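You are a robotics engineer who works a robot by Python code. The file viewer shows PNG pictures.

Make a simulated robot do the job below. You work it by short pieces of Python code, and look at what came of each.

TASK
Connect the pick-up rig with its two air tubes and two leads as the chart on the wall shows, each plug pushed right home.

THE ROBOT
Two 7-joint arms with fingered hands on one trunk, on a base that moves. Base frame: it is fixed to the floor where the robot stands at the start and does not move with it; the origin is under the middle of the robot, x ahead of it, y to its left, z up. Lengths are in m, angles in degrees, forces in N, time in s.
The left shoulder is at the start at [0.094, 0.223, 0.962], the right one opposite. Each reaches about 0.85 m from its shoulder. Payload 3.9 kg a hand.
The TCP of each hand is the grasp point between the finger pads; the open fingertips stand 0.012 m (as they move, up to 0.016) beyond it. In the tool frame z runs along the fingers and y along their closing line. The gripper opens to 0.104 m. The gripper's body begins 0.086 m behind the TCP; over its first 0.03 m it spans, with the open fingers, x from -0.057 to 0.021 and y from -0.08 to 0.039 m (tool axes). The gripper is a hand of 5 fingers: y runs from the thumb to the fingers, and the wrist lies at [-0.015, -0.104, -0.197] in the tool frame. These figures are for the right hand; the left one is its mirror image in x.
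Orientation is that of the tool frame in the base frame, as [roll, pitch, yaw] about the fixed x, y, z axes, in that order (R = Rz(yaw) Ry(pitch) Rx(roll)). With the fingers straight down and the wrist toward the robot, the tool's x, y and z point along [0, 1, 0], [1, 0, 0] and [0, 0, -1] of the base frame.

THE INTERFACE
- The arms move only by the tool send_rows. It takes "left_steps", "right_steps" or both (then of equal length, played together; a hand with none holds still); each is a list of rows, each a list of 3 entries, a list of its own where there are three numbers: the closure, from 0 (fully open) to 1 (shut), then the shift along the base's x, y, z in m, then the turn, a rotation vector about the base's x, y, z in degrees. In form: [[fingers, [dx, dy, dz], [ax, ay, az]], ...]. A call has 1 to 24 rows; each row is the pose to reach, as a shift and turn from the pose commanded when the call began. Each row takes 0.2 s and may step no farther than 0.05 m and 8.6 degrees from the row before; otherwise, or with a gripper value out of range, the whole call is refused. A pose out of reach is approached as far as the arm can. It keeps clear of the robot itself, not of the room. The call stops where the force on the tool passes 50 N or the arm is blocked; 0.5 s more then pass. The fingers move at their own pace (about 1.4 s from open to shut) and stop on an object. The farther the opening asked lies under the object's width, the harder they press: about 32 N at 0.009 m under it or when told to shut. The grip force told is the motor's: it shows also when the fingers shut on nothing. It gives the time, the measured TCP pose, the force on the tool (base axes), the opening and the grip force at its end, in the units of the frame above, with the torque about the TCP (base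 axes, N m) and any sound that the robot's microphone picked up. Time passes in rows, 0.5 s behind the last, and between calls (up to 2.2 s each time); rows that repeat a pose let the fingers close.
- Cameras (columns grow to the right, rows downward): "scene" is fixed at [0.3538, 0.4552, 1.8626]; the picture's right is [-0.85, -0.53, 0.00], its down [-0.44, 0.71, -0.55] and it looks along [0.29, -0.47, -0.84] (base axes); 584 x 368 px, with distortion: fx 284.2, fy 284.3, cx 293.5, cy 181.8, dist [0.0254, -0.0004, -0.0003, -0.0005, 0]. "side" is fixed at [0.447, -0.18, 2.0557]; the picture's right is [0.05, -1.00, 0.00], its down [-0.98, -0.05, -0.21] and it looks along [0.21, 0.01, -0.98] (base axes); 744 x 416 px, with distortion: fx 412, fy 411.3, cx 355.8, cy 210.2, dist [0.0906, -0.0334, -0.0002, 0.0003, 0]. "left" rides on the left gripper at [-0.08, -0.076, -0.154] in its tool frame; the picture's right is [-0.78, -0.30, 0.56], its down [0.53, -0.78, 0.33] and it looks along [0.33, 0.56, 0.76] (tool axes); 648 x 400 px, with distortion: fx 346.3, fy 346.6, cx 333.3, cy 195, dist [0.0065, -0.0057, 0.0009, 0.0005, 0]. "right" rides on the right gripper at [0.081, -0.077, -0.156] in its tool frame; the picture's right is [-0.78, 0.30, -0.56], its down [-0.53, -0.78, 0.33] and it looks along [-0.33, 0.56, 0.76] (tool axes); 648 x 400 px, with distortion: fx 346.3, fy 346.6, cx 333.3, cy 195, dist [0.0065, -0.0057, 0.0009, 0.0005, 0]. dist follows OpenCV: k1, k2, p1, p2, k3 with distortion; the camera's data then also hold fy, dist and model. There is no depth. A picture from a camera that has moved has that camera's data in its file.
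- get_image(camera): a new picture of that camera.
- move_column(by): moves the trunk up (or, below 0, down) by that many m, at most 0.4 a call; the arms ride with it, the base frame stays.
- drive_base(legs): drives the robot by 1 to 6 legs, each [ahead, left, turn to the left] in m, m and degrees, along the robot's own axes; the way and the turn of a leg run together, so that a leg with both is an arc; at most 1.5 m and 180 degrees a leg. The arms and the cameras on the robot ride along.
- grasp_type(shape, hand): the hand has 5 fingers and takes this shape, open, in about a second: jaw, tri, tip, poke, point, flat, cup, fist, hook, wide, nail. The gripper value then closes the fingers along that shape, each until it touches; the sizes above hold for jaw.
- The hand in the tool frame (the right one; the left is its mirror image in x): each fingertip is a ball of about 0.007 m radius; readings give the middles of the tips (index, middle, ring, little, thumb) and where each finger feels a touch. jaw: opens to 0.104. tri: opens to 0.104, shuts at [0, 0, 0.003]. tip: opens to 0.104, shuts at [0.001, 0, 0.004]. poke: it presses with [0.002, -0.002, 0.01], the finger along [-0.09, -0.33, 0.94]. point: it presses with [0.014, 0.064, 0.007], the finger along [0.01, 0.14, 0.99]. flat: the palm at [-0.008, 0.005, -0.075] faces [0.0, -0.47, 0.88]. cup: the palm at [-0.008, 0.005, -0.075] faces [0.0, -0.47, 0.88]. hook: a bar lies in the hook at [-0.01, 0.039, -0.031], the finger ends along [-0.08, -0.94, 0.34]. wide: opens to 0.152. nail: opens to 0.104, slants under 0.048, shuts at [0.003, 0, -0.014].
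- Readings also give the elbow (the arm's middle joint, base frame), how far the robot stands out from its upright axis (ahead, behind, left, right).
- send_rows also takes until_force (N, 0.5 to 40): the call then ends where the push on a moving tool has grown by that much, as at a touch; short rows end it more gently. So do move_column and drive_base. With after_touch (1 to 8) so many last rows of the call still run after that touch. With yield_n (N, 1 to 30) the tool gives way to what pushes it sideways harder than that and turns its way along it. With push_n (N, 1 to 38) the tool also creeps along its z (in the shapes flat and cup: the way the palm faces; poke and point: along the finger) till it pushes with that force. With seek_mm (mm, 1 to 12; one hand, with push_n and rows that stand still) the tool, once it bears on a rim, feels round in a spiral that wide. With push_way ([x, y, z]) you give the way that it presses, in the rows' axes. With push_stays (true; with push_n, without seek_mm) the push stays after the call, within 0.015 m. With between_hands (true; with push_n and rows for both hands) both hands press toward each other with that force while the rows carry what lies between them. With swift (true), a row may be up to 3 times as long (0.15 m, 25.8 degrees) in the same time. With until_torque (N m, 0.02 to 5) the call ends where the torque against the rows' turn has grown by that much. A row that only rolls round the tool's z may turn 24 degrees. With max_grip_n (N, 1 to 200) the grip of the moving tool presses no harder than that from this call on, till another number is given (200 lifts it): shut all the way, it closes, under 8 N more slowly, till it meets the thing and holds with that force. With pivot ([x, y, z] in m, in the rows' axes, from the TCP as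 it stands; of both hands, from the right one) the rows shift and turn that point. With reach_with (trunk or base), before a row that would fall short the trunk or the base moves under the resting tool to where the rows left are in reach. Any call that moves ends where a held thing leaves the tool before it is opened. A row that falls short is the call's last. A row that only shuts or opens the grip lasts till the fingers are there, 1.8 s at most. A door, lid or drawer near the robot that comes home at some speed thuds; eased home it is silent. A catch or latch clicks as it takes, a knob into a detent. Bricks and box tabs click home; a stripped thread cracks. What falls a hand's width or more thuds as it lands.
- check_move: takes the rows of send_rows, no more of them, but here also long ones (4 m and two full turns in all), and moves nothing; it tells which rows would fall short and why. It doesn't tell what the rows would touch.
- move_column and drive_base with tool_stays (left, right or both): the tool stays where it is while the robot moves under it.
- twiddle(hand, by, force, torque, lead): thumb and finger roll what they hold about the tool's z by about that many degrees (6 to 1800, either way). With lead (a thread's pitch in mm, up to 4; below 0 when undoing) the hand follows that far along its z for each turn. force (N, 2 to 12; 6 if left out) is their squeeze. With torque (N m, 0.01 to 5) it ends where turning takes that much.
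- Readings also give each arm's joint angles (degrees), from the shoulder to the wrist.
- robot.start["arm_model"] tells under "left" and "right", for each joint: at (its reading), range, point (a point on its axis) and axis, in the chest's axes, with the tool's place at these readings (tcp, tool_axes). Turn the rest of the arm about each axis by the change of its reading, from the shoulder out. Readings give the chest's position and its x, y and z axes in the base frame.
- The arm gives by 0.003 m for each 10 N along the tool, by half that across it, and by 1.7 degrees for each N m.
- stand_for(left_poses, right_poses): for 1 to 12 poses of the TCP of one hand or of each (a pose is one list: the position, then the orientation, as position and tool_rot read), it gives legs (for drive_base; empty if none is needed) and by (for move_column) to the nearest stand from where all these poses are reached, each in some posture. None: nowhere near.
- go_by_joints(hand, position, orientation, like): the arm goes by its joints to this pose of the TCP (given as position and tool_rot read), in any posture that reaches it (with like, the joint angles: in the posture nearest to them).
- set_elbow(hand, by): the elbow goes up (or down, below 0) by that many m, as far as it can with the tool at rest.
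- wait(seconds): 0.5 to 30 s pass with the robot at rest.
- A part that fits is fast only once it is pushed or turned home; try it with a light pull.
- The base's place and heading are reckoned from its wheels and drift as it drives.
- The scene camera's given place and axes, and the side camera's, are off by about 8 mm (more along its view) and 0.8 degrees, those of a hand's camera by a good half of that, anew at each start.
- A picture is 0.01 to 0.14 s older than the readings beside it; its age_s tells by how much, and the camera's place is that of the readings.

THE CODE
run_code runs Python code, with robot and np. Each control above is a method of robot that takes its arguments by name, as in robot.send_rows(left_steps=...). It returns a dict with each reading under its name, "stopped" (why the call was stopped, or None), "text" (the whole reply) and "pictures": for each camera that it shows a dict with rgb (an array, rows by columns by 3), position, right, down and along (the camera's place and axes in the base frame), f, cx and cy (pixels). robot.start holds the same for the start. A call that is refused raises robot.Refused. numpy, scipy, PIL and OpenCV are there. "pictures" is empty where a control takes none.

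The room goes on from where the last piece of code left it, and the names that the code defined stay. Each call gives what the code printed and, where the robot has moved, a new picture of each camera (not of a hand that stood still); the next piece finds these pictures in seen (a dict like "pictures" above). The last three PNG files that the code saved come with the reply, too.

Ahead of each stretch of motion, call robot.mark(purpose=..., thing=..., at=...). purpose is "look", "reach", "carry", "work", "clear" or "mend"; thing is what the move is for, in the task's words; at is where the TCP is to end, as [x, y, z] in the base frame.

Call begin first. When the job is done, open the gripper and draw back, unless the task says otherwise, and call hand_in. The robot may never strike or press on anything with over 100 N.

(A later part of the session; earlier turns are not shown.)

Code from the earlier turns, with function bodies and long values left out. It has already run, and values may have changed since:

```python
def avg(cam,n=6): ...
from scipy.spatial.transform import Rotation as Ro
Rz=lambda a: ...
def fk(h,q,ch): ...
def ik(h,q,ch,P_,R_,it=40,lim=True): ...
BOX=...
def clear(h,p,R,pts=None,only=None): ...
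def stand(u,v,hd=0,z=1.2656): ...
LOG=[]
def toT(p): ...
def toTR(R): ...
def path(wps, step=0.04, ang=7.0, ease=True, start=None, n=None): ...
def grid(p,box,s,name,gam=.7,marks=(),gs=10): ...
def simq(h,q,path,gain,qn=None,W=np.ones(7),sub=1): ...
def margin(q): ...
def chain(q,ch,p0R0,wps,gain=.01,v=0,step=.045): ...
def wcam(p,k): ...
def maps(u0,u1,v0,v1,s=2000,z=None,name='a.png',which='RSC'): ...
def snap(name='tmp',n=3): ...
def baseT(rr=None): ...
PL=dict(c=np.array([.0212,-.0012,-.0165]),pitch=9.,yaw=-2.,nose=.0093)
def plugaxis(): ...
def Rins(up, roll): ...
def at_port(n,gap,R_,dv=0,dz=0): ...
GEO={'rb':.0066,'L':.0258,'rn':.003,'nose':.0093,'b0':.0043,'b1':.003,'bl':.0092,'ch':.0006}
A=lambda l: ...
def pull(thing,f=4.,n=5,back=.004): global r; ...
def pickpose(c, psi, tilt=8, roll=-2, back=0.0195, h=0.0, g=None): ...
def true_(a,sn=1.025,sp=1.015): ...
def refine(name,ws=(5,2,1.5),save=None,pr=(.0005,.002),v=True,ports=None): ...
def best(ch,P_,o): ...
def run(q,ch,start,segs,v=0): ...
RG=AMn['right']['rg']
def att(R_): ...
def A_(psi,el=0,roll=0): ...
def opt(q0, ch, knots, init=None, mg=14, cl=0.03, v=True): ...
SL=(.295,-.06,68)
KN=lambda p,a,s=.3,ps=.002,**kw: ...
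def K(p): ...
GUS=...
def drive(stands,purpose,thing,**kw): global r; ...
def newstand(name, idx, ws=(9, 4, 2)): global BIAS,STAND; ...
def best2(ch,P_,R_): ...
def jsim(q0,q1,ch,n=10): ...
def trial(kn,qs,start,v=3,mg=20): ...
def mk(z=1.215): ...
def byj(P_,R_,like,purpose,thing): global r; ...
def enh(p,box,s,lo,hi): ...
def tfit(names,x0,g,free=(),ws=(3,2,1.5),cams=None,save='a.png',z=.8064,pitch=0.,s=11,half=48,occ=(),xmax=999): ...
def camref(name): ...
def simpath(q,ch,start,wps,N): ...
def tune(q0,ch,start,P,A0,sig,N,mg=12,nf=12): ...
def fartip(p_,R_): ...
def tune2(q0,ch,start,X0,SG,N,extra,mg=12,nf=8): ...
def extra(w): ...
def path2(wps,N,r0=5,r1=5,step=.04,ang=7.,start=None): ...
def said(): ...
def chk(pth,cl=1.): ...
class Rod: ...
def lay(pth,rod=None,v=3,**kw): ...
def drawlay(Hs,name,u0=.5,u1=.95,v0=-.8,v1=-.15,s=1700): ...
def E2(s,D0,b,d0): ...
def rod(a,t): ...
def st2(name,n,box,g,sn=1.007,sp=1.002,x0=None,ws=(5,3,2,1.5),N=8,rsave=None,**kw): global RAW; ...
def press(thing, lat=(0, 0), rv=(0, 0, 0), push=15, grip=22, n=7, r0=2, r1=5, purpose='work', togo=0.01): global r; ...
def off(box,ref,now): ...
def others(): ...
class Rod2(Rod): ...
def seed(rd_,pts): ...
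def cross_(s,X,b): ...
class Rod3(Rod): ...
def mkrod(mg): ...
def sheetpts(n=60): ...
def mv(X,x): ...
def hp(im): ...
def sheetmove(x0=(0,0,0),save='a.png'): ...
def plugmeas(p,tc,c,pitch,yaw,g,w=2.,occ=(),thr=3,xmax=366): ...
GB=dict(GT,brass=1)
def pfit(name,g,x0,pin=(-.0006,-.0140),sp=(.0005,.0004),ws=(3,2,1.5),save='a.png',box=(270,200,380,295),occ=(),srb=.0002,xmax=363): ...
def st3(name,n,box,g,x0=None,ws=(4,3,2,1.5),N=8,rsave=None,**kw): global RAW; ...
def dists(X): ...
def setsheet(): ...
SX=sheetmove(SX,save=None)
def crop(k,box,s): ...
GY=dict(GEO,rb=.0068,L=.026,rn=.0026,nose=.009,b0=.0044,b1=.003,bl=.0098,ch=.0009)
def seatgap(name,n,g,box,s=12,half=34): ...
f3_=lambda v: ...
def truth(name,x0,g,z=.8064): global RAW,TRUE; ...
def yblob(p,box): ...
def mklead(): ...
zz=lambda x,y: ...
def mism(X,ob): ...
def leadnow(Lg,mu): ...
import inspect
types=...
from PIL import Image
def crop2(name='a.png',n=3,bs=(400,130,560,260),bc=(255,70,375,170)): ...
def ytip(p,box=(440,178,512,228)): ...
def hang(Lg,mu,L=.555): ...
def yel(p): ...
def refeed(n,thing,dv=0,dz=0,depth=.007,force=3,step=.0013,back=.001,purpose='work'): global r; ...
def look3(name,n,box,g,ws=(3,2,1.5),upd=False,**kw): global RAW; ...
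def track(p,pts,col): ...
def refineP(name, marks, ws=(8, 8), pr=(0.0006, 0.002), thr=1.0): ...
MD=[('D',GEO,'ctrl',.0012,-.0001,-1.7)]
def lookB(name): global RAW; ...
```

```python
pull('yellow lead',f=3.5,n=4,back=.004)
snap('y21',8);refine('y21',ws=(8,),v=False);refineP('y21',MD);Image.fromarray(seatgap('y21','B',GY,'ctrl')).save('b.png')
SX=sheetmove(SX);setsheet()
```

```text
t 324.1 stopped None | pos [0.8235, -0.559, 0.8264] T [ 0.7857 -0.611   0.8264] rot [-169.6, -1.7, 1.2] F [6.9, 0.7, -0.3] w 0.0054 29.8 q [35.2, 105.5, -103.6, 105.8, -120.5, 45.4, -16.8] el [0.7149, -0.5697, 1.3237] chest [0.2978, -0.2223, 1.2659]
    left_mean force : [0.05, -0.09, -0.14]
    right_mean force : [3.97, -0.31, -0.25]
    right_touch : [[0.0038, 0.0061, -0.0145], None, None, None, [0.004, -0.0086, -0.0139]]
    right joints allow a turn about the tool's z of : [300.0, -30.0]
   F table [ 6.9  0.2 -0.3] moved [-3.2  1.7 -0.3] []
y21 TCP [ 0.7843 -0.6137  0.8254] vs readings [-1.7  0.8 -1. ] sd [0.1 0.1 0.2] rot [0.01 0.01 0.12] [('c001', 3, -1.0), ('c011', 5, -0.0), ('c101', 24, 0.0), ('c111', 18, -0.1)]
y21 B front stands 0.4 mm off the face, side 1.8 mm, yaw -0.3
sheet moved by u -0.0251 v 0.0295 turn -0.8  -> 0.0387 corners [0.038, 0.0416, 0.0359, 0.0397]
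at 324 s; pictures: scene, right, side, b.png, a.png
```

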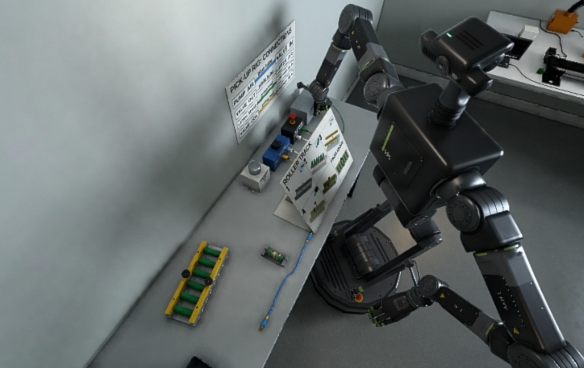

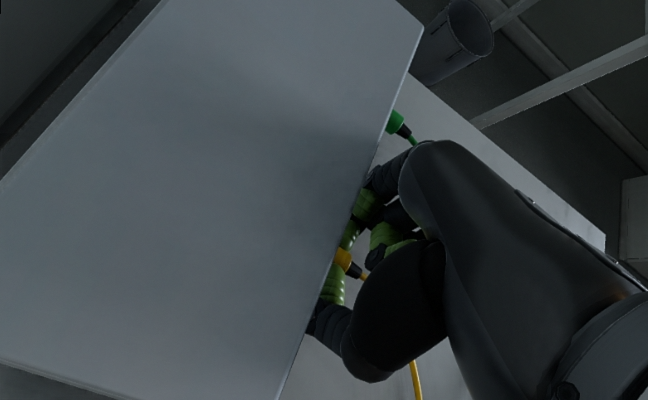

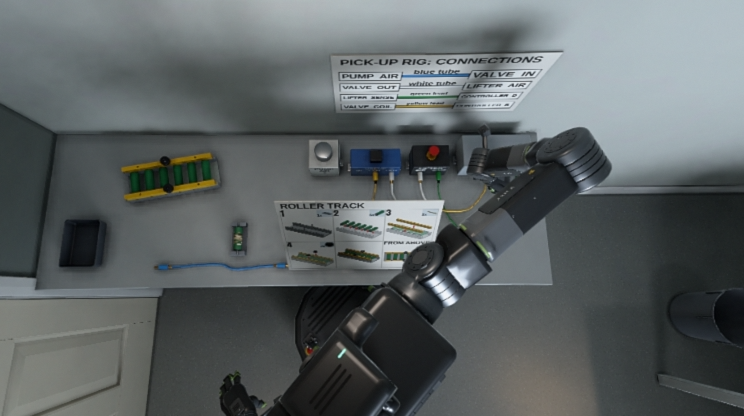

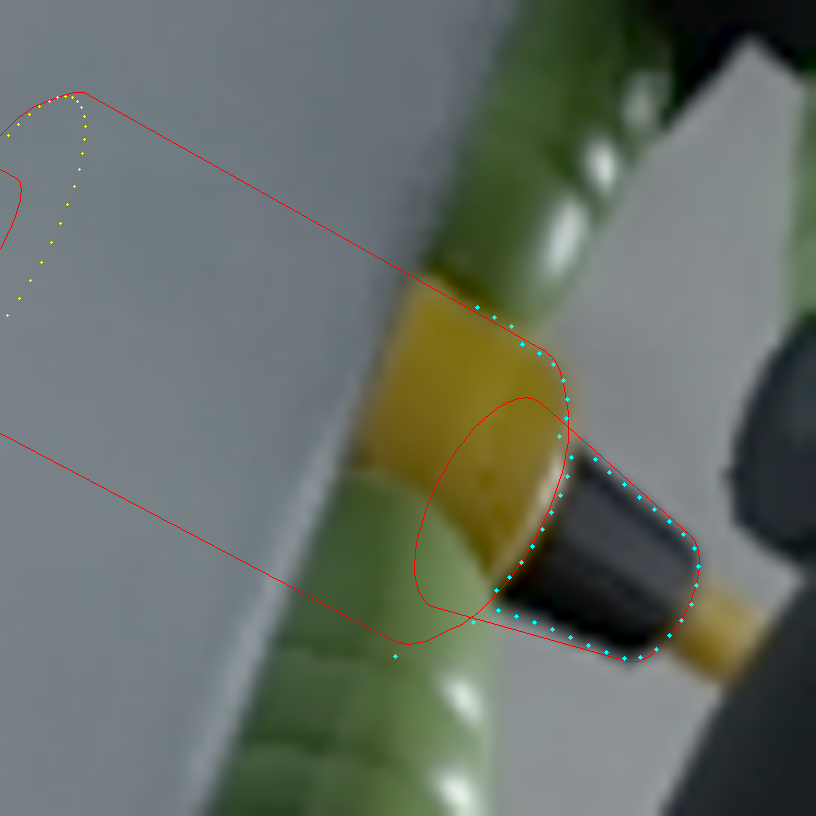

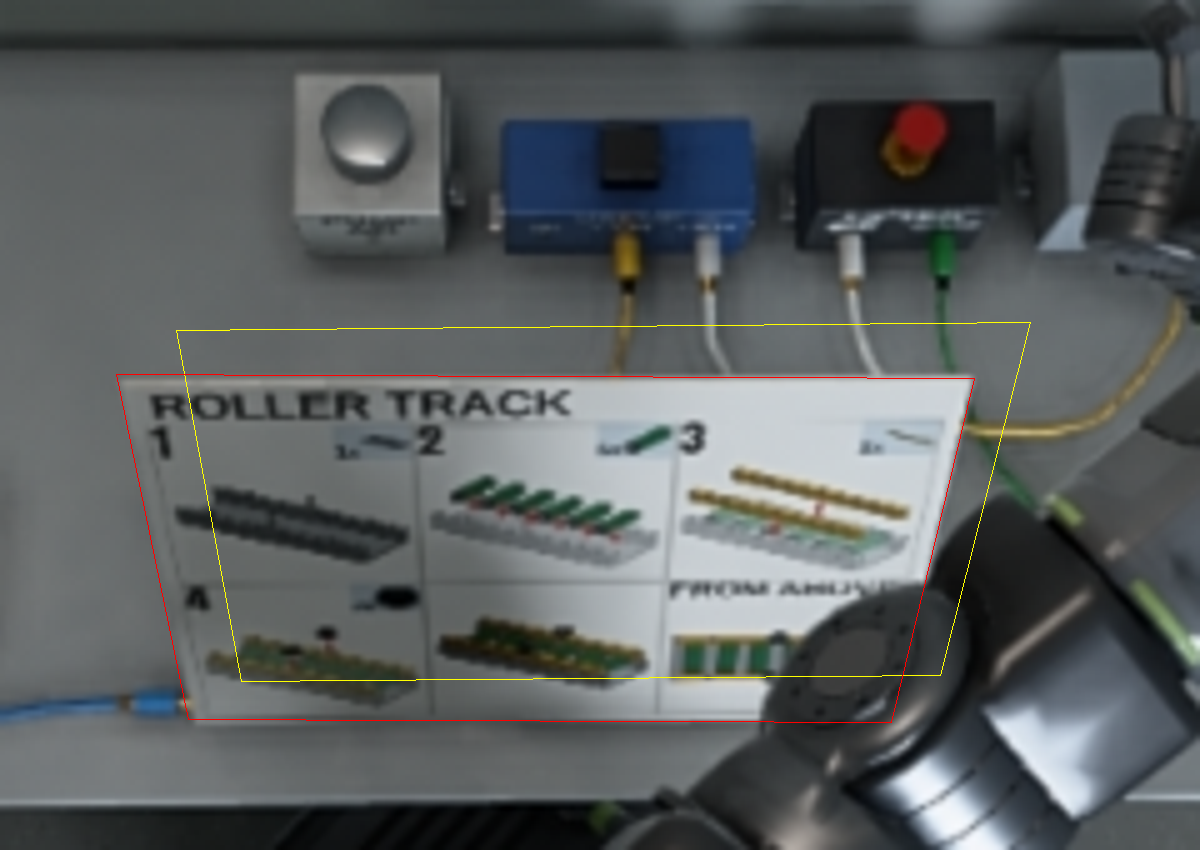

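```python
for L in LOG:
    if 155<L['time']<210 or 236<L['time']<246:
        R_=toTR(Ro.from_euler('xyz',L['right_tool_rot'],degrees=True).as_matrix());print(L['time'],toT(L['right_position']).round(3),att(R_),np.round(L['right_joint angles']).astype(int).tolist(),L['right_grip_width'],L['right_finger_force'],L['robot x, y, heading'] if 'robot x, y, heading' in L else '')
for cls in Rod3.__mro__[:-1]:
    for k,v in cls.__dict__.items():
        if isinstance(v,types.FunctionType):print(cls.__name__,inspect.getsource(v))
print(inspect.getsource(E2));print(GUS,GB)
```

```text
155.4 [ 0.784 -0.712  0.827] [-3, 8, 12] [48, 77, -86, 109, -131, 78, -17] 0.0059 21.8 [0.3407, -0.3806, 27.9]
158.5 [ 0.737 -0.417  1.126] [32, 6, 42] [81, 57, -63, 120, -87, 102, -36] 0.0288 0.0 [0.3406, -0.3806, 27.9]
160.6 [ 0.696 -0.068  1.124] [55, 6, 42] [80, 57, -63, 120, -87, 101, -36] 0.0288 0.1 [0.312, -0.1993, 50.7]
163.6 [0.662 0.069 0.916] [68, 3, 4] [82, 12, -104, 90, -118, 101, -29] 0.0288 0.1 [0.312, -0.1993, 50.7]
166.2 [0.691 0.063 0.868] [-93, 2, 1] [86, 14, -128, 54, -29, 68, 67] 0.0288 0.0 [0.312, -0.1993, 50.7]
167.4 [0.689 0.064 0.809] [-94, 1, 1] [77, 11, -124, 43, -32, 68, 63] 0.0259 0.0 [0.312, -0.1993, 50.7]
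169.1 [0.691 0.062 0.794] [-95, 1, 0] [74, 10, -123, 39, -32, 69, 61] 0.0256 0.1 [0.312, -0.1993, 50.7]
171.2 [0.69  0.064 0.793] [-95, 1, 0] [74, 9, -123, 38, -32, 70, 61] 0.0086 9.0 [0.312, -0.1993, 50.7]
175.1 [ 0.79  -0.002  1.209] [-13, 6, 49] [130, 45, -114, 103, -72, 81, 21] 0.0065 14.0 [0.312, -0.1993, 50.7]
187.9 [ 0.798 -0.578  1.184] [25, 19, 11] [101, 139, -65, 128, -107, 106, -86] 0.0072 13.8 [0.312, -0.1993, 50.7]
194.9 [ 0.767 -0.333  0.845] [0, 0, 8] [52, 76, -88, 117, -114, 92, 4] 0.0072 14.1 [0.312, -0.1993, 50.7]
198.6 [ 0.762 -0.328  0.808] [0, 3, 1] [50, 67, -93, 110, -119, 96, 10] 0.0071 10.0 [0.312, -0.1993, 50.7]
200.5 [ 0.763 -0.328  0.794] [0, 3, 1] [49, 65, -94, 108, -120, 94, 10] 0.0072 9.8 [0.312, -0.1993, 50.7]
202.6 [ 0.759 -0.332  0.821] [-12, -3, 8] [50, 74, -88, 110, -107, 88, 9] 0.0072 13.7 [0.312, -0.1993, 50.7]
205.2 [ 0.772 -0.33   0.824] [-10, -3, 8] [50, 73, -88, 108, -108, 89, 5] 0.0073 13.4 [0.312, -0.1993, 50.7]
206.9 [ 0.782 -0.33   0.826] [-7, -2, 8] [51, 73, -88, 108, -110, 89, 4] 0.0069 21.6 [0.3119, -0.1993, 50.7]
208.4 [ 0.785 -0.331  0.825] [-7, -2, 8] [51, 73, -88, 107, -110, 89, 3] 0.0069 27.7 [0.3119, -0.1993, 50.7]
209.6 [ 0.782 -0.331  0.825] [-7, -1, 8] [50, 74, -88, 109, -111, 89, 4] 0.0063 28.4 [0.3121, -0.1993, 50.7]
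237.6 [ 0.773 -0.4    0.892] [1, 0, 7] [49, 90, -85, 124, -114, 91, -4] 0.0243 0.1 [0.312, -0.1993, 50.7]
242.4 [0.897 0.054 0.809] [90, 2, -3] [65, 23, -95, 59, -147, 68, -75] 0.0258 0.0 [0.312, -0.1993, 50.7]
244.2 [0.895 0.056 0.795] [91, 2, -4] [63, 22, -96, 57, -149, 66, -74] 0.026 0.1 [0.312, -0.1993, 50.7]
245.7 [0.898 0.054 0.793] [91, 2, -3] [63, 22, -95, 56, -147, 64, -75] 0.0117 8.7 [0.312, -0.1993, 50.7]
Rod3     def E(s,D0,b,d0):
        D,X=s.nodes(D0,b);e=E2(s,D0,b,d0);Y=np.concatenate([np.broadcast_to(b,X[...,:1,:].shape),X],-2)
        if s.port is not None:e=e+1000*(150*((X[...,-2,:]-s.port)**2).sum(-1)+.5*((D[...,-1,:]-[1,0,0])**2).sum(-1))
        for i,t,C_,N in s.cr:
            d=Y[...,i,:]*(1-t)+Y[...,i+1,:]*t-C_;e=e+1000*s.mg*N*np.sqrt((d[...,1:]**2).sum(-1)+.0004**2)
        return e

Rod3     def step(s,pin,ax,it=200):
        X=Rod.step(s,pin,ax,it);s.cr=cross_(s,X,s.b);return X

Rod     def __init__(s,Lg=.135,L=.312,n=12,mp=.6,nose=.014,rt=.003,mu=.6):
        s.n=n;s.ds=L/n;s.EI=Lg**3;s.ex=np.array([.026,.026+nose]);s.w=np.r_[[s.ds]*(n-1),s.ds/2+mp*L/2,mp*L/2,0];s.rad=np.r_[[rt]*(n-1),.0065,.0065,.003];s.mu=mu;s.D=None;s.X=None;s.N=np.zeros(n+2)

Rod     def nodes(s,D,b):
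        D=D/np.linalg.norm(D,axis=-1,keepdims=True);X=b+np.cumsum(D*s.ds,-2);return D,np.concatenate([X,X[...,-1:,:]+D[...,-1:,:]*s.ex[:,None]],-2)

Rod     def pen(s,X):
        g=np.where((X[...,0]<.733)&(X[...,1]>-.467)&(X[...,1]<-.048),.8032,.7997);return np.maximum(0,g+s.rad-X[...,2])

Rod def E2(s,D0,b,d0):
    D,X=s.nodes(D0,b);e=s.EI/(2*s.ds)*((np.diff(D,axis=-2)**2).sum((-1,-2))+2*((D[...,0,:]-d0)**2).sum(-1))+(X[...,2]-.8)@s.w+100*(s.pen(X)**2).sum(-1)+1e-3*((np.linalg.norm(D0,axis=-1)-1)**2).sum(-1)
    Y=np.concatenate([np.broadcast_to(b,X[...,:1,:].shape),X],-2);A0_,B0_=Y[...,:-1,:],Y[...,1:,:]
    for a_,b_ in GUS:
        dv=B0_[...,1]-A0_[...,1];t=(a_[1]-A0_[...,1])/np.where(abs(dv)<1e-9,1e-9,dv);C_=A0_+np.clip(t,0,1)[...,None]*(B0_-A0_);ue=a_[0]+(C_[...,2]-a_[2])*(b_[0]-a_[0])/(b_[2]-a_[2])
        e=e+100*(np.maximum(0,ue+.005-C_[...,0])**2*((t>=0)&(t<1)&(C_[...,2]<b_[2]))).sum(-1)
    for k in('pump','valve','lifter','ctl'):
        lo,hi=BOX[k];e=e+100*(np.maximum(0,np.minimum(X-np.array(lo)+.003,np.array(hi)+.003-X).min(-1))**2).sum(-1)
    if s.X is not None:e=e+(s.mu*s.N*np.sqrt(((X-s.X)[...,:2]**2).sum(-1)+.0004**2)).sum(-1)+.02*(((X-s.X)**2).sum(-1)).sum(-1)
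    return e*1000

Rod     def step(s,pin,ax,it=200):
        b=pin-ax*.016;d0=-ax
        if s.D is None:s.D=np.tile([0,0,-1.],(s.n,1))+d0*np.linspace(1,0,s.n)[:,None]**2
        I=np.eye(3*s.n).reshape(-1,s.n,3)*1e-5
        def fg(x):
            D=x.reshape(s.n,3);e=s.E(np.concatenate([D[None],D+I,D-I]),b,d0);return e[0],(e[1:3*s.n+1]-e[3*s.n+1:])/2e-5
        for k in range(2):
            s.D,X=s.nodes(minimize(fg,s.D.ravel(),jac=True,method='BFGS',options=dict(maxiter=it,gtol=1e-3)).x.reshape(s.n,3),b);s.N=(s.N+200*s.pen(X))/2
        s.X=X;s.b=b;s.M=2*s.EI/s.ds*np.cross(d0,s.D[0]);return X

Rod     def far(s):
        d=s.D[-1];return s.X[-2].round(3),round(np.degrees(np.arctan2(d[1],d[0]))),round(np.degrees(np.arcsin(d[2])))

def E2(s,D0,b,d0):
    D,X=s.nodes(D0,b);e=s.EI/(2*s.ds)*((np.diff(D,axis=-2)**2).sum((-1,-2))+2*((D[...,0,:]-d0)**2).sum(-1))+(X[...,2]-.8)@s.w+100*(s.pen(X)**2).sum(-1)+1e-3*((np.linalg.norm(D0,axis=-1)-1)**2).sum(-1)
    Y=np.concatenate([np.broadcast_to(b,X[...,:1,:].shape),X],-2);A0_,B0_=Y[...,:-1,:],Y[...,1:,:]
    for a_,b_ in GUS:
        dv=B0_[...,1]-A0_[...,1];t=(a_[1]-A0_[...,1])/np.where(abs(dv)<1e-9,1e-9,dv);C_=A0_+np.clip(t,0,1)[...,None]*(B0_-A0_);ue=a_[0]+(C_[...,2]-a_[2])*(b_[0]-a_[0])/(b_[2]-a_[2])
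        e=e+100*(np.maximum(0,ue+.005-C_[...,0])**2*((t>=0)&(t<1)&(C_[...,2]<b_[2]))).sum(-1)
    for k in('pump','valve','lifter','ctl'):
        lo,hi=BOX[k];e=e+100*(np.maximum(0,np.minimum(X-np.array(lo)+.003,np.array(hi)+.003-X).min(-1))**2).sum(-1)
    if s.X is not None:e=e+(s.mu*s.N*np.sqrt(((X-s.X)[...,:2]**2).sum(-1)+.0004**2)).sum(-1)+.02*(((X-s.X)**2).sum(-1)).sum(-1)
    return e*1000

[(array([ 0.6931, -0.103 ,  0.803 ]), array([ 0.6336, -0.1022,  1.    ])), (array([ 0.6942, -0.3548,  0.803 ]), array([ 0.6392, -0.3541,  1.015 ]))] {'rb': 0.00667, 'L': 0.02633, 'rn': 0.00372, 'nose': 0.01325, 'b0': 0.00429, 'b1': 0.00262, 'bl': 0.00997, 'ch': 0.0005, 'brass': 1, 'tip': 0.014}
at 324 s; pictures: none, as the robot has not moved
```

```python
print(BOX);print(SL,baseT())
```

```text
{'pump': ([0.8073, -0.172, 0.78], [0.899, -0.082, 0.8845]), 'dome': ([0.827, -0.153, 0.86], [0.88, -0.101, 0.91]), 'valve': ([0.8073, -0.357, 0.78], [0.869, -0.207, 0.8845]), 'coil': ([0.822, -0.3, 0.86], [0.858, -0.265, 0.905]), 'lifter': ([0.8073, -0.501, 0.78], [0.885, -0.394, 0.8845]), 'cup': ([0.825, -0.466, 0.86], [0.86, -0.432, 0.938]), 'ctl': ([0.8073, -0.74, 0.78], [0.908, -0.544, 0.8845]), 'wall': ([0.947, -2, 0], [2, 2, 3]), 'table': ([0.466, -0.8, 0.74], [0.96, 0.72, np.float64(0.7996393694064292)]), 'plate': ([np.float64(0.5099066642383011), np.float64(-0.43747574111468945), 0.78], [np.float64(0.7079066642383011), np.float64(-0.01847574111468945), 0.8035]), 'track': ([0.74, 0.2, 0.78], [0.9, 0.5, 0.856]), 'cradle': ([0.555, 0.106, 0.78], [0.66, 0.158, 0.84])}
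(0.295, -0.06, 68) (np.float64(0.29987709735986123), np.float64(-0.22166911038381648), np.float64(46.89775768071181))
at 324 s; pictures: none, as the robot has not moved
```

```python
maps(.46,.60,-.06,.42,s=3000,z=.805,name='a.png',which='SC')
ps=avg('side',8);cS=wcam(ps,'S');grid(ps,(145,250,300,285),10,'b.png',gs=5)
```

```text
at 324 s; pictures: a.png, b.png
```

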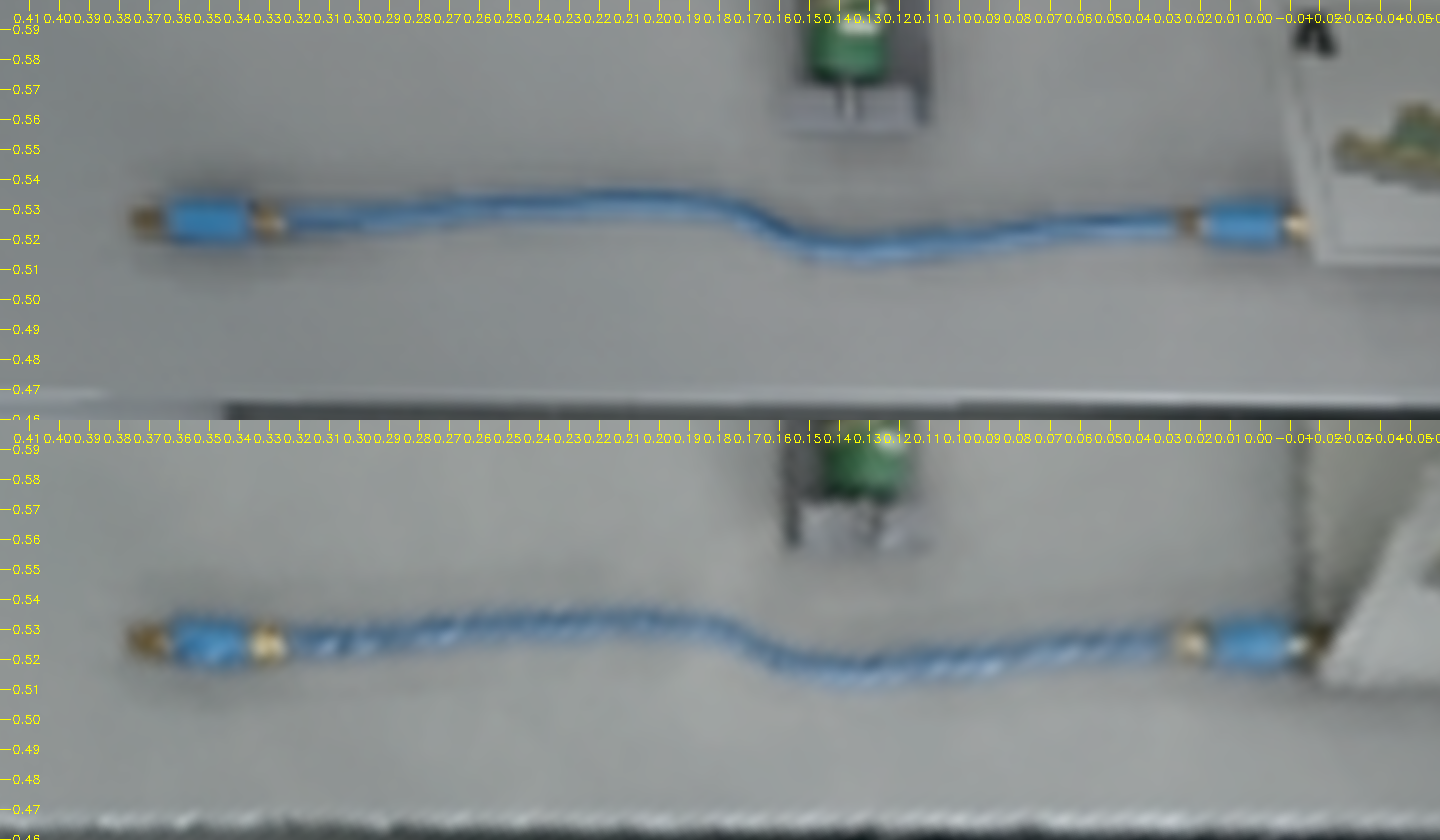

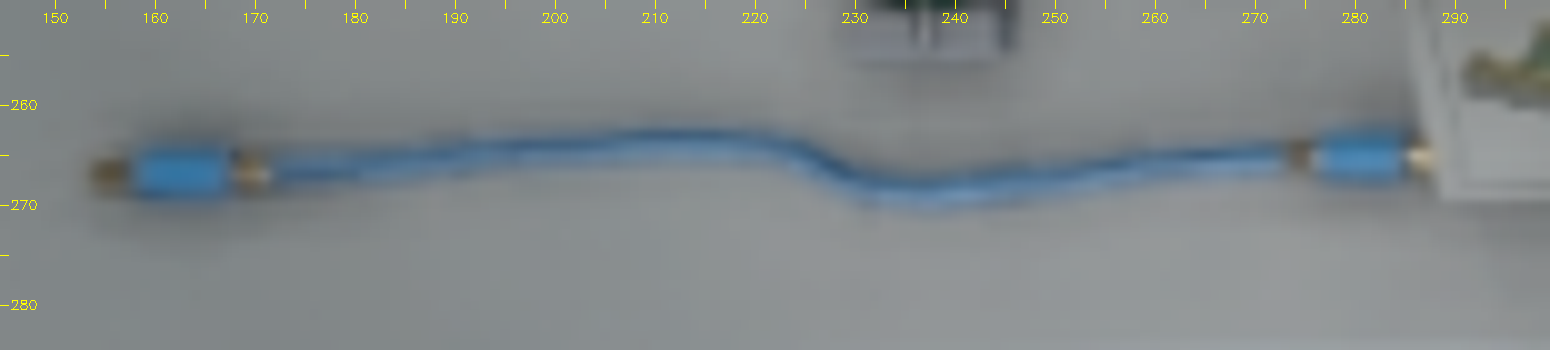

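```python
PLs=dict(PL);PL.update(c=np.array([.0225,-.0005,-.0135]),pitch=-1.,yaw=0.,nose=.014)
cB=np.array([.526,.363,.8067])
keys={'pick':pickpose(cB,90,2,-1.5),'VI':(at_port('VI',.0,Rins(0,6)),Rins(0,6)),'PA':(at_port('PA',.0,Rins(0,10)),Rins(0,10)),
'tr90':pickpose((.70,.07,0),90,2,-1.5),'tr75':pickpose((.70,.07,0),75,2,-1.5),'tr65':pickpose((.77,.06,0),65,2,-1.5),
'hang':(np.array([.6,.17,1.21]),A_(70,58,10)),'hang2':(np.array([.80,.06,1.21]),A_(-10,58,20))}
for S_ in (SL,(.295,-.02,68),(.295,-.06,55)):
    print(S_)
    for k,(P_,R_) in keys.items():print('  ',k,clear('right',P_,R_),best2(stand(*S_),P_,R_))
```

```text
(0.295, -0.06, 68)
   pick (0.009, 'hand', 'table') [([75, -1, -125, 70, -116, 86, -26], (0.125, 'upper', 'sheet'), 22, [0.6, 0.17, 1.17])]
   VI (0.017, 'hand', 'valve') [([58, 104, -123, 122, -123, 65, 11], (0.045, 'wrist', 'sheet'), 22, [0.78, -0.31, 1.29])]
   PA (0.017, 'hand', 'pump') [([67, 93, -121, 121, -115, 72, 16], (0.043, 'wrist', 'sheet'), 23, [0.81, -0.26, 1.26])]
   tr90 (-0.005, 'wrist', 'sheet') [([73, 51, -140, 124, -154, 89, -9], (-0.019, 'fore', 'sheet'), 7, [0.81, -0.04, 1.19])]
   tr75 (0.009, 'hand', 'table') [([76, 45, -140, 121, -140, 89, 4], (0.007, 'fore', 'sheet'), 7, [0.8, -0.0, 1.19])]
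   tr65 (0.009, 'hand', 'table') [([70, 59, -127, 115, -139, 87, -8], (0.018, 'fore', 'sheet'), 20, [0.82, -0.08, 1.19])]
   hang (0.163, 'hand', 'sheet') []
   hang2 (0.135, 'hand', 'sheet') [([-27, 140, 25, 134, -84, 109, 59], (0.145, 'elbow', 'wall'), 6, [0.74, -0.09, 1.49])]
(0.295, -0.02, 68)
   pick (0.009, 'hand', 'table') [([75, 3, -125, 81, -119, 88, -19], (0.128, 'cam', 'table'), 22, [0.63, 0.2, 1.17])]
   VI (0.017, 'hand', 'valve') [([57, 108, -127, 121, -126, 60, 9], (0.045, 'wrist', 'sheet'), 20, [0.77, -0.28, 1.3])]
   PA (0.017, 'hand', 'pump') [([67, 99, -124, 123, -119, 69, 13], (0.043, 'wrist', 'sheet'), 21, [0.8, -0.25, 1.27])]
   tr90 (-0.005, 'wrist', 'sheet') [([71, 54, -143, 128, -161, 90, -6], (-0.014, 'fore', 'sheet'), 3, [0.82, -0.02, 1.19])]
   tr75 (0.009, 'hand', 'table') [([74, 49, -143, 125, -145, 90, 7], (0.013, 'fore', 'sheet'), 4, [0.81, 0.01, 1.19])]
   tr65 (0.009, 'hand', 'table') [([69, 64, -130, 119, -144, 87, -6], (0.02, 'fore', 'sheet'), 17, [0.83, -0.07, 1.2])]
   hang (0.163, 'hand', 'sheet') []
   hang2 (0.135, 'hand', 'sheet') [([-17, 143, 15, 141, -84, 103, 59], (0.167, 'elbow', 'wall'), 3, [0.72, -0.08, 1.51])]
(0.295, -0.06, 55)
   pick (0.009, 'hand', 'table') [([56, -9, -95, 56, -150, 96, -49], (0.064, 'elbow', 'sheet'), 14, [0.58, 0.08, 1.08])]
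   VI (0.017, 'hand', 'valve') [([71, 90, -123, 119, -119, 77, 5], (0.045, 'wrist', 'sheet'), 24, [0.76, -0.36, 1.25])]
   PA (0.017, 'hand', 'pump') [([77, 76, -123, 115, -111, 78, 12], (0.043, 'wrist', 'sheet'), 24, [0.79, -0.28, 1.23])]
   tr90 (-0.005, 'wrist', 'sheet') [([76, 39, -137, 117, -151, 86, -18], (-0.034, 'fore', 'sheet'), 10, [0.79, -0.08, 1.19])]
   tr75 (0.009, 'hand', 'table') [([82, 29, -143, 114, -134, 83, -2], (-0.004, 'fore', 'sheet'), 4, [0.77, -0.03, 1.21])]
   tr65 (0.009, 'hand', 'table') [([72, 45, -124, 107, -137, 88, -17], (0.007, 'fore', 'sheet'), 23, [0.8, -0.12, 1.18])]
   hang (0.163, 'hand', 'sheet') []
   hang2 (0.135, 'hand', 'sheet') [([140, 31, -139, 124, -87, 109, 53], (0.163, 'elbow', 'wall'), 6, [0.73, -0.11, 1.48])]
at 324 s; pictures: none, as the robot has not moved
```

```python
def tube(mu,Lg=.135,mp=.6):
    rd_=Rod3(Lg=Lg,L=.315,n=12,mp=mp,nose=.014,rt=.003,mu=mu);return rd_
print(Rod3.port,Rod3.cr,Rod3.mg)
Dn=[((.80,-.03,1.14),A_(-40,50,10)),((.79,-.12,1.03),A_(-40,30,10)),((.775,-.19,.92),A_(-28,10,8)),(at_port('VI',.012,Rins(0,6)),Rins(0,6)),(at_port('VI',-.014,Rins(0,6)),Rins(0,6))]
Hs=[]
for mu in(.1,.3,.6):
    rd=tube(mu);print(mu);rd,H=lay(path(Dn,start=(np.array([.82,.05,1.21]),A_(-20,58,10)),step=.02),rd,v=5);Hs.append(H)
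drawlay(Hs,'a.png',v0=-.4,v1=.25)
```

```text
None () 0.6
0.1
   0 [0.817 0.042 1.204] [-22, 57, 10] far [0.757 0.064 0.866] 158 -88 M tool [ 0.     0.019 -0.003]
   5 [ 0.8   -0.031  1.139] [-40, 50, 10] far [0.715 0.05  0.815] 127 -77 M tool [ 0.     0.016 -0.002]
   10 [ 0.793 -0.095  1.064] [-40, 36, 10] far [0.661 0.098 0.81 ] 113 -39 M tool [ 0.     0.018 -0.001]
   15 [ 0.784 -0.152  0.984] [-35, 22, 9] far [0.65  0.101 0.806] 103 -19 M tool [-0.     0.021  0.004]
   20 [ 0.771 -0.201  0.896] [-22, 8, 7] far [0.615 0.082 0.805] 108 -5 M tool [-0.     0.021  0.021]
   25 [ 0.773 -0.231  0.826] [0, 1, 6] far [0.674 0.073 0.805] 96 -3 M tool [-0.001  0.011  0.047]
   26 [ 0.785 -0.231  0.826] [0, 1, 6] far [0.675 0.068 0.805] 96 -2 M tool [-0.001  0.013  0.041]
0.3
   0 [0.817 0.042 1.204] [-22, 57, 10] far [0.757 0.064 0.866] 158 -88 M tool [ 0.     0.019 -0.003]
   5 [ 0.8   -0.031  1.139] [-40, 50, 10] far [0.724 0.049 0.815] 108 -80 M tool [ 0.     0.014 -0.002]
   10 [ 0.793 -0.095  1.064] [-40, 36, 10] far [0.713 0.086 0.808] 77 -32 M tool [ 0.     0.016 -0.009]
   15 [ 0.784 -0.152  0.984] [-35, 22, 9] far [0.709 0.106 0.806] 82 -16 M tool [-0.     0.022  0.003]
   20 [ 0.771 -0.201  0.896] [-22, 8, 7] far [0.696 0.091 0.805] 80 -3 M tool [-0.     0.024  0.018]
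   25 [ 0.773 -0.231  0.826] [0, 1, 6] far [0.695 0.074 0.805] 89 -1 M tool [-0.001  0.015  0.047]
   26 [ 0.785 -0.231  0.826] [0, 1, 6] far [0.694 0.068 0.806] 89 0 M tool [-0.001  0.016  0.041]
0.6
   0 [0.817 0.042 1.204] [-22, 57, 10] far [0.757 0.064 0.866] 158 -88 M tool [ 0.     0.019 -0.003]
   5 [ 0.8   -0.031  1.139] [-40, 50, 10] far [0.741 0.028 0.815] -8 -83 M tool [ 0.     0.011 -0.002]
   10 [ 0.793 -0.095  1.064] [-40, 36, 10] far [0.733 0.023 0.809] 30 -37 M tool [ 0.     0.003 -0.014]
   15 [ 0.784 -0.152  0.984] [-35, 22, 9] far [0.733 0.022 0.804] 42 -7 M tool [ 0.     0.01  -0.018]
   20 [ 0.771 -0.201  0.896] [-22, 8, 7] far [0.738 0.077 0.805] 60 -2 M tool [-0.     0.017  0.014]
   25 [ 0.773 -0.231  0.826] [0, 1, 6] far [0.732 0.068 0.806] 75 0 M tool [-0.001  0.018  0.045]
   26 [ 0.785 -0.231  0.826] [0, 1, 6] far [0.729 0.063 0.806] 75 1 M tool [-0.001  0.018  0.039]
at 324 s; pictures: a.png
```

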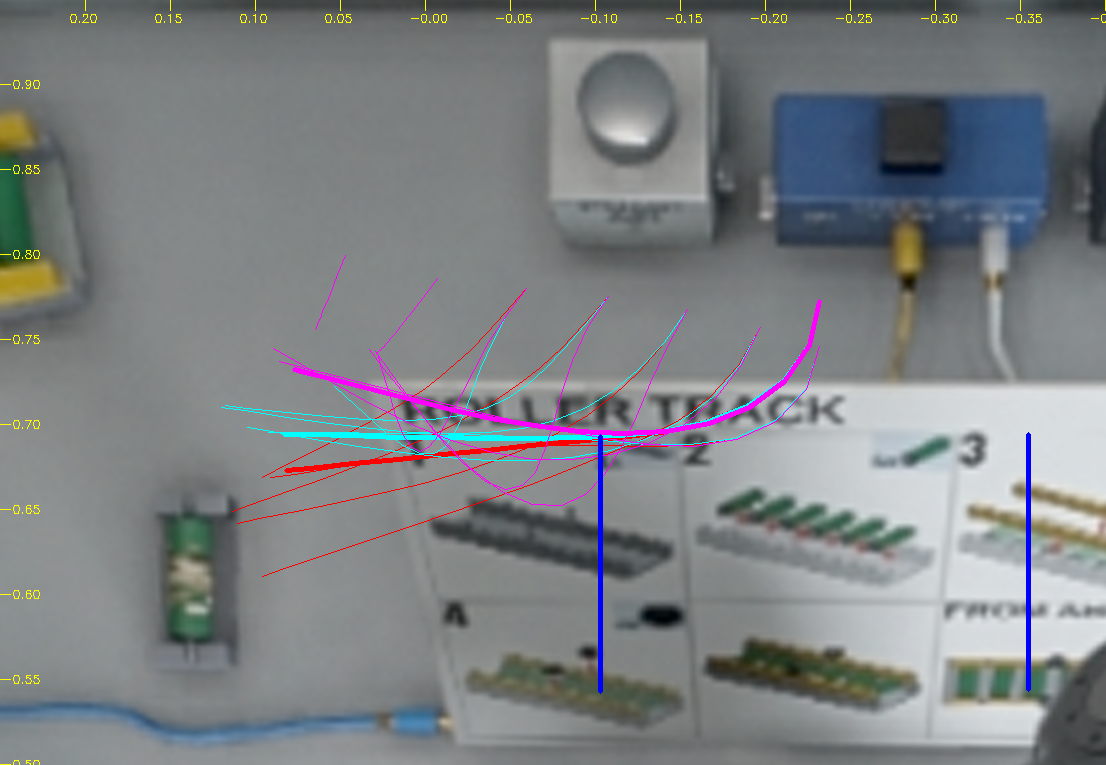

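```python
def pickat(cf,psp,psi,tilt,roll,back=.0185):
    # pinch point on a plug that heads psp, with the hand heading psi
    pinp=np.array([cf[0],cf[1],0])-Rz(psp)@[back,0,0];return pickpose(pinp+Rz(psi)@[back,0,0],psi,tilt,roll,back)
import time as _t;t0=_t.time()
for S_ in (SL,(.295,.02,68),(.295,.08,68),(.295,.08,50),(.295,.02,85),(.295,.14,50)):
    ch_=stand(*S_);print(S_)
    for k in('pick','VI','PA'):print('  ',k,best2(ch_,*keys[k]))
    for psi in(85,72,60):
        P_,R_=pickat((.68,.068),94,psi,1,-1.5);print('  ',psi,clear('right',P_,R_,only=('hand',)),best2(ch_,P_,R_))
print(_t.time()-t0)
```

```text
(0.295, -0.06, 68)
   pick [([75, -1, -125, 70, -116, 86, -26], (0.125, 'upper', 'sheet'), 22, [0.6, 0.17, 1.17])]
   VI [([58, 104, -123, 122, -123, 65, 11], (0.045, 'wrist', 'sheet'), 22, [0.78, -0.31, 1.29])]
   PA [([67, 93, -121, 121, -115, 72, 16], (0.043, 'wrist', 'sheet'), 23, [0.81, -0.26, 1.26])]
   85 (0.01, 'hand', 'table') [([76, 43, -143, 124, -146, 90, 0], (-0.002, 'fore', 'sheet'), 4, [0.79, 0.0, 1.19])]
   72 (0.01, 'hand', 'table') [([79, 39, -144, 121, -133, 86, 10], (0.023, 'fore', 'sheet'), 3, [0.78, 0.03, 1.2])]
   60 (0.01, 'hand', 'table') [([78, 40, -140, 118, -124, 86, 14], (0.036, 'fore', 'sheet'), 7, [0.79, 0.02, 1.2])]
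(0.295, 0.02, 68)
   pick [([75, 7, -126, 90, -121, 91, -13], (0.128, 'cam', 'table'), 21, [0.64, 0.23, 1.17])]
   VI [([48, 109, -126, 120, -129, 52, 9], (0.045, 'wrist', 'sheet'), 21, [0.77, -0.24, 1.32])]
   PA [([59, 103, -122, 123, -122, 63, 12], (0.043, 'wrist', 'sheet'), 21, [0.78, -0.23, 1.29])]
   85 (0.01, 'hand', 'table') [([66, 54, -143, 131, -160, 95, 2], (0.002, 'fore', 'sheet'), 4, [0.81, 0.01, 1.17])]
   72 (0.01, 'hand', 'table') [([70, 50, -144, 129, -147, 93, 13], (0.027, 'fore', 'sheet'), 3, [0.81, 0.04, 1.18])]
   60 (0.01, 'hand', 'table') [([65, 54, -133, 127, -140, 94, 14], (0.033, 'fore', 'sheet'), 14, [0.81, 0.02, 1.17])]
(0.295, 0.08, 68)
   pick [([73, 11, -127, 102, -125, 95, -4], (0.128, 'cam', 'table'), 20, [0.66, 0.27, 1.16])]
   VI [([30, 108, -122, 115, -135, 36, 16], (0.045, 'wrist', 'sheet'), 25, [0.78, -0.16, 1.33])]
   PA [([57, 110, -127, 122, -127, 56, 8], (0.043, 'wrist', 'sheet'), 20, [0.76, -0.19, 1.31])]
   85 (0.01, 'hand', 'table') []
   72 (0.01, 'hand', 'table') [([61, 59, -144, 132, -159, 96, 13], (0.027, 'fore', 'sheet'), 3, [0.82, 0.04, 1.16])]
   60 (0.01, 'hand', 'table') [([56, 62, -132, 131, -151, 96, 15], (0.034, 'fore', 'sheet'), 13, [0.82, 0.02, 1.16])]
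(0.295, 0.08, 50)
   pick [([72, -4, -126, 91, -127, 93, -18], (0.128, 'cam', 'table'), 19, [0.64, 0.2, 1.16])]
   VI [([67, 104, -125, 114, -127, 67, -11], (0.035, 'fore', 'sheet'), 22, [0.68, -0.31, 1.28])]
   PA [([74, 93, -125, 118, -121, 73, -1], (0.043, 'wrist', 'sheet'), 22, [0.72, -0.27, 1.25])]
   85 (0.01, 'hand', 'table') []
   72 (0.01, 'hand', 'table') [([70, 48, -140, 127, -154, 94, -4], (-0.011, 'fore', 'sheet'), 7, [0.79, -0.04, 1.17])]
   60 (0.01, 'hand', 'table') [([73, 43, -141, 125, -142, 92, 6], (0.013, 'fore', 'sheet'), 6, [0.79, -0.02, 1.18])]
(0.295, 0.02, 85)
   pick [([75, 23, -127, 102, -120, 92, 0], (0.128, 'cam', 'table'), 20, [0.65, 0.3, 1.17])]
   VI [([31, 103, -143, 116, -158, 25, 55], (0.045, 'wrist', 'sheet'), 4, [0.83, -0.06, 1.31])]
   PA [([31, 108, -124, 124, -135, 36, 35], (0.043, 'wrist', 'sheet'), 20, [0.83, -0.07, 1.33])]
   85 (0.01, 'hand', 'table') []
   72 (0.01, 'hand', 'table') [([50, 66, -135, 133, -156, 95, 22], (0.036, 'wrist', 'sheet'), 8, [0.82, 0.09, 1.16])]
   60 (0.01, 'hand', 'table') [([26, 71, -102, 132, -151, 97, 18], (0.04, 'fore', 'sheet'), 12, [0.83, 0.04, 1.15])]
(0.295, 0.14, 50)
   pick [([71, 2, -128, 103, -131, 98, -11], (0.128, 'cam', 'table'), 17, [0.66, 0.24, 1.15])]
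   VI [([65, 109, -127, 110, -128, 59, -18], (0.03, 'fore', 'sheet'), 20, [0.66, -0.27, 1.29])]
   PA [([67, 101, -122, 117, -124, 67, -8], (0.038, 'fore', 'sheet'), 25, [0.69, -0.24, 1.27])]
   85 (0.01, 'hand', 'table') []
   72 (0.01, 'hand', 'table') []
   60 (0.01, 'hand', 'table') [([67, 55, -141, 129, -154, 94, 4], (0.006, 'fore', 'sheet'), 6, [0.79, -0.03, 1.17])]
3.974964141845703
at 324 s; pictures: none, as the robot has not moved
```

```python
SB=(.295,-.045,70);chB=stand(*SB);print(RG)
qp=np.array(best2(chB,*keys['pick'])[0][0],float);print(qp)
def bestq(ch_,P_,R_,q_):
    q=np.array(q_,float);q,e=ik('right',q,ch_,np.array(P_),R_)
    for i in range(25):q=simq('right',q,[(ch_,np.array(P_),R_)],.15)
    p,R,pts,_=fk('right',q,ch_);return q,np.linalg.norm(p-P_)+.1*Ro.from_matrix(R@R_.T).magnitude(),margin(q).min(),pts
for P_ in((.53,.40,1.15),(.62,.35,1.21),(.70,.25,1.24),(.78,.15,1.24),(.82,.05,1.19)):
    print(P_)
    for el in(35,50):
        out=[]
        for psi in(-40,-15,10,35,60,85):
            bb=None
            for ro in(0,20,40,60):
                q,e,m,pts=bestq(chB,P_,A_(psi,el,ro),(110,50,-110,110,-90,80,0))
                if e<.002 and(bb is None or m>bb[1]):bb=(ro,round(m))
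            out.append((psi,bb))
        print('  ',el,out)
```

```text
[[ -66.  170.]
 [ -23.  147.]
 [-147.  147.]
 [   2.  144.]
 [-164.  164.]
 [-115.  115.]
 [-172.  172.]]
[  76.    3. -125.   76. -117.   87.  -21.]
(0.53, 0.4, 1.15)
   35 [(-40, (60, 9)), (-15, (60, 12)), (10, (60, 12)), (35, (60, 21)), (60, (60, 25)), (85, (60, 36))]
   50 [(-40, (60, 0)), (-15, (60, 8)), (10, (40, 9)), (35, (60, 15)), (60, (40, 18)), (85, (60, 28))]
(0.62, 0.35, 1.21)
   35 [(-40, (20, 0)), (-15, (20, 0)), (10, (60, 5)), (35, (60, 17)), (60, (60, 23)), (85, (60, 37))]
   50 [(-40, (40, 0)), (-15, (20, 0)), (10, (0, 0)), (35, (60, 10)), (60, (60, 14)), (85, (60, 29))]
(0.7, 0.25, 1.24)
   35 [(-40, (60, 0)), (-15, (60, 0)), (10, (40, 0)), (35, (60, 9)), (60, (60, 19)), (85, (60, 34))]
   50 [(-40, (60, 0)), (-15, (60, 0)), (10, (40, 0)), (35, (60, 0)), (60, (60, 11)), (85, (60, 27))]
(0.78, 0.15, 1.24)
   35 [(-40, (60, 0)), (-15, (40, 0)), (10, (60, 2)), (35, (60, 10)), (60, (60, 24)), (85, (60, 40))]
   50 [(-40, (60, 0)), (-15, (40, 0)), (10, (40, 0)), (35, (60, 1)), (60, (60, 17)), (85, (60, 35))]
(0.82, 0.05, 1.19)
   35 [(-40, None), (-15, (40, 2)), (10, None), (35, (60, 5)), (60, (60, 16)), (85, (60, 28))]
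   50 [(-40, None), (-15, None), (10, None), (35, (60, 0)), (60, (60, 13)), (85, (60, 26))]
at 324 s; pictures: none, as the robot has not moved
```

```python
Pk,Rk=keys['pick'];Rv=Rins(0,6)
X0=[(.528,.352,.86,90,8,3),(.54,.375,1.0,88,25,25),(.58,.385,1.15,85,38,48),(.66,.34,1.235,80,42,58),(.76,.24,1.24,72,42,58),(.83,.15,1.19,58,42,56),(.83,.03,1.12,30,34,48),(.80,-.10,1.02,0,20,34),(.775,-.19,.91,-15,6,18)]
mkW=lambda X:[(np.array(a[:3],float),A_(*a[3:])) for a in X]
W=mkW(X0)+[(at_port('VI',.012,Rv),Rv)]
print(chain(qp,chB,(Pk,Rk),W,v=2))
def tube0(mu,**kw):
    rd_=tube(mu,**kw);pin=Pk+Rk@[.0036,-.0007,-.0135];b=pin-Rk@plugaxis()*.016;seed(rd_,[b,(.526,.013,.804)]);return rd_
Hs=[]
for mu in(.1,.4):
    rd=tube0(mu);print(mu);rd,H=lay(path(W,start=(Pk,Rk),step=.025,ang=5),rd,v=4);Hs.append(H)
drawlay(Hs,'a.png',u0=.46,v0=-.35,v1=.45,s=1500)
```

```text
0 [0.53 0.34 0.82] [  79.    5. -124.   82. -117.   87.  -20.] [0.63 0.18 1.19] (0.134, 'upper', 'sheet')
   2 [0.53 0.36 0.9 ] [  88.   16. -119.   98. -119.   84.  -16.] [0.69 0.16 1.25] (0.147, 'upper', 'sheet')
   4 [0.54 0.37 0.98] [  95.   29. -113.  109. -120.   75.  -17.] [0.74 0.12 1.28] (0.146, 'elbow', 'wall')
   6 [0.55 0.38 1.06] [ 100.   42. -107.  115. -116.   66.  -25.] [0.79 0.06 1.31] (0.102, 'elbow', 'wall')
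   8 [0.58 0.38 1.14] [ 103.   53. -100.  115. -104.   55.  -41.] [ 0.82 -0.    1.31] (0.074, 'elbow', 'wall')
   10 [0.62 0.36 1.21] [107.  63. -94. 112. -89.  55. -57.] [ 0.83 -0.06  1.31] (0.059, 'elbow', 'wall')
   12 [0.68 0.32 1.24] [107.  75. -90. 112. -79.  58. -69.] [ 0.84 -0.13  1.3 ] (0.054, 'elbow', 'wall')
   14 [0.75 0.26 1.24] [108.  89. -87. 113. -76.  63. -75.] [ 0.82 -0.2   1.27] (0.064, 'elbow', 'wall')
   16 [0.81 0.19 1.22] [106. 102. -86. 116. -78.  64. -78.] [ 0.8  -0.26  1.25] (0.049, 'cam', 'wall')
   18 [0.83 0.13 1.18] [102. 115. -86. 124. -85.  61. -72.] [ 0.76 -0.32  1.24] (0.044, 'cam', 'wall')
   20 [0.83 0.08 1.15] [ 97. 125. -85. 134. -95.  62. -56.] [ 0.71 -0.37  1.25] (0.063, 'cam', 'wall')
   22 [0.83 0.03 1.12] [  92.  133.  -86.  141. -105.   65.  -41.] [ 0.68 -0.39  1.26] (0.079, 'cam', 'wall')
   24 [ 0.82 -0.02  1.08] [  84.  137.  -87.  144. -109.   67.  -28.] [ 0.66 -0.4   1.29] (0.079, 'cam', 'wall')
   26 [ 0.81 -0.07  1.05] [  60.  139.  -85.  144. -112.   56.  -10.] [ 0.66 -0.38  1.38] (0.073, 'cam', 'wall')
   28 [ 0.8  -0.12  1.  ] [  24.  137.  -81.  144. -122.   38.   20.] [ 0.7  -0.28  1.47] (0.08, 'cam', 'wall')
   30 [ 0.78 -0.17  0.94] [  19.  126.  -87.  140. -122.   42.   28.] [ 0.75 -0.26  1.43] (0.066, 'wrist', 'sheet')
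   32 [ 0.77 -0.21  0.88] [  14.  113.  -90.  131. -122.   46.   26.] [ 0.79 -0.24  1.37] (0.035, 'wrist', 'sheet')
   34 [ 0.76 -0.23  0.83] [  11.  102.  -90.  124. -126.   51.   23.] [ 0.81 -0.23  1.32] (0.034, 'wrist', 'sheet')
(array([  10.9544,  102.408 ,  -90.3192,  124.1569, -125.8132,   51.0932,   23.0962]), (0.03, 'wrist', 'sheet'), 0, np.float64(0.024))
len 0.315
0.1
   0 [0.527 0.343 0.806] [90, 3, -1] far [ 0.527 -0.01   0.806] -90 2 M tool [-0.     0.007  0.   ]
   4 [0.53  0.36  0.905] [90, 13, 10] far [0.527 0.027 0.805] -91 -4 M tool [ 0.     0.016 -0.002]
   8 [0.54  0.375 1.003] [88, 25, 25] far [0.532 0.088 0.807] -93 -24 M tool [ 0.     0.017 -0.008]
   12 [0.562 0.383 1.103] [87, 34, 40] far [0.552 0.196 0.814] -98 -60 M tool [ 0.     0.017 -0.013]
   16 [0.605 0.376 1.191] [83, 40, 52] far [0.603 0.292 0.863] -112 -87 M tool [ 0.     0.019 -0.022]
   20 [0.675 0.328 1.236] [79, 42, 58] far [0.668 0.25  0.906] -120 -88 M tool [ 0.     0.016 -0.023]
   24 [0.747 0.254 1.24 ] [73, 42, 58] far [0.732 0.178 0.909] -131 -88 M tool [ 0.     0.016 -0.023]
   28 [0.816 0.182 1.212] [63, 42, 57] far [0.787 0.108 0.881] -137 -88 M tool [ 0.     0.016 -0.022]
   32 [0.83  0.11  1.168] [49, 39, 54] far [0.784 0.042 0.84 ] -137 -88 M tool [ 0.     0.018 -0.023]
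   36 [0.83  0.041 1.127] [33, 35, 49] far [ 0.719 -0.031  0.815] -162 -77 M tool [ 0.     0.015 -0.017]
   40 [ 0.822 -0.024  1.083] [18, 27, 43] far [ 0.612 -0.08   0.816] -173 -51 M tool [ 0.     0.017 -0.014]
   44 [ 0.804 -0.087  1.032] [3, 21, 36] far [ 0.526 -0.103  0.827] 179 -26 M tool [ 0.    0.01 -0.01]
   48 [ 0.786 -0.152  0.963] [-8, 12, 26] far [ 0.48  -0.105  0.809] 169 -17 M tool [ 0.     0.022 -0.01 ]
   52 [ 0.769 -0.207  0.881] [-9, 5, 13] far [ 0.444 -0.107  0.808] 161 -4 M tool [-0.     0.013  0.002]
   55 [ 0.759 -0.231  0.826] [0, 1, 6] far [ 0.434 -0.115  0.81 ] 150 3 M tool [-0.     0.014  0.006]
len 0.315
0.4
   0 [0.527 0.343 0.806] [90, 3, -1] far [ 0.527 -0.01   0.806] -90 2 M tool [-0.     0.007  0.   ]
   4 [0.53  0.36  0.905] [90, 13, 10] far [0.527 0.026 0.805] -91 -6 M tool [ 0.     0.016 -0.002]
   8 [0.54  0.375 1.003] [88, 25, 25] far [0.531 0.087 0.808] -94 -25 M tool [ 0.     0.017 -0.007]
   12 [0.562 0.383 1.103] [87, 34, 40] far [0.549 0.196 0.814] -100 -60 M tool [ 0.     0.018 -0.013]
   16 [0.605 0.376 1.191] [83, 40, 52] far [0.602 0.292 0.863] -114 -87 M tool [ 0.     0.019 -0.022]
   20 [0.675 0.328 1.236] [79, 42, 58] far [0.668 0.25  0.906] -120 -88 M tool [ 0.     0.016 -0.023]
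   24 [0.747 0.254 1.24 ] [73, 42, 58] far [0.732 0.178 0.909] -131 -88 M tool [ 0.     0.016 -0.023]
   28 [0.816 0.182 1.212] [63, 42, 57] far [0.787 0.108 0.881] -137 -88 M tool [ 0.     0.016 -0.022]
   32 [0.83  0.11  1.168] [49, 39, 54] far [0.784 0.042 0.84 ] -137 -88 M tool [ 0.     0.018 -0.023]
   36 [0.83  0.041 1.127] [33, 35, 49] far [0.762 0.002 0.814] 57 -76 M tool [ 0.     0.013 -0.014]
   40 [ 0.822 -0.024  1.083] [18, 27, 43] far [ 0.757 -0.002  0.81 ] 50 -44 M tool [ 0.     0.009 -0.011]
   44 [ 0.804 -0.087  1.032] [3, 21, 36] far [ 0.754 -0.003  0.806] 45 -21 M tool [ 0.     0.01  -0.013]
   48 [ 0.786 -0.152  0.963] [-8, 12, 26] far [0.741 0.044 0.804] 55 -7 M tool [ 0.     0.021 -0.006]
   52 [ 0.769 -0.207  0.881] [-9, 5, 13] far [0.736 0.076 0.805] 67 -4 M tool [-0.     0.022  0.024]
   55 [ 0.759 -0.231  0.826] [0, 1, 6] far [0.733 0.071 0.805] 75 -2 M tool [-0.001  0.014  0.047]
at 324 s; pictures: a.png
```

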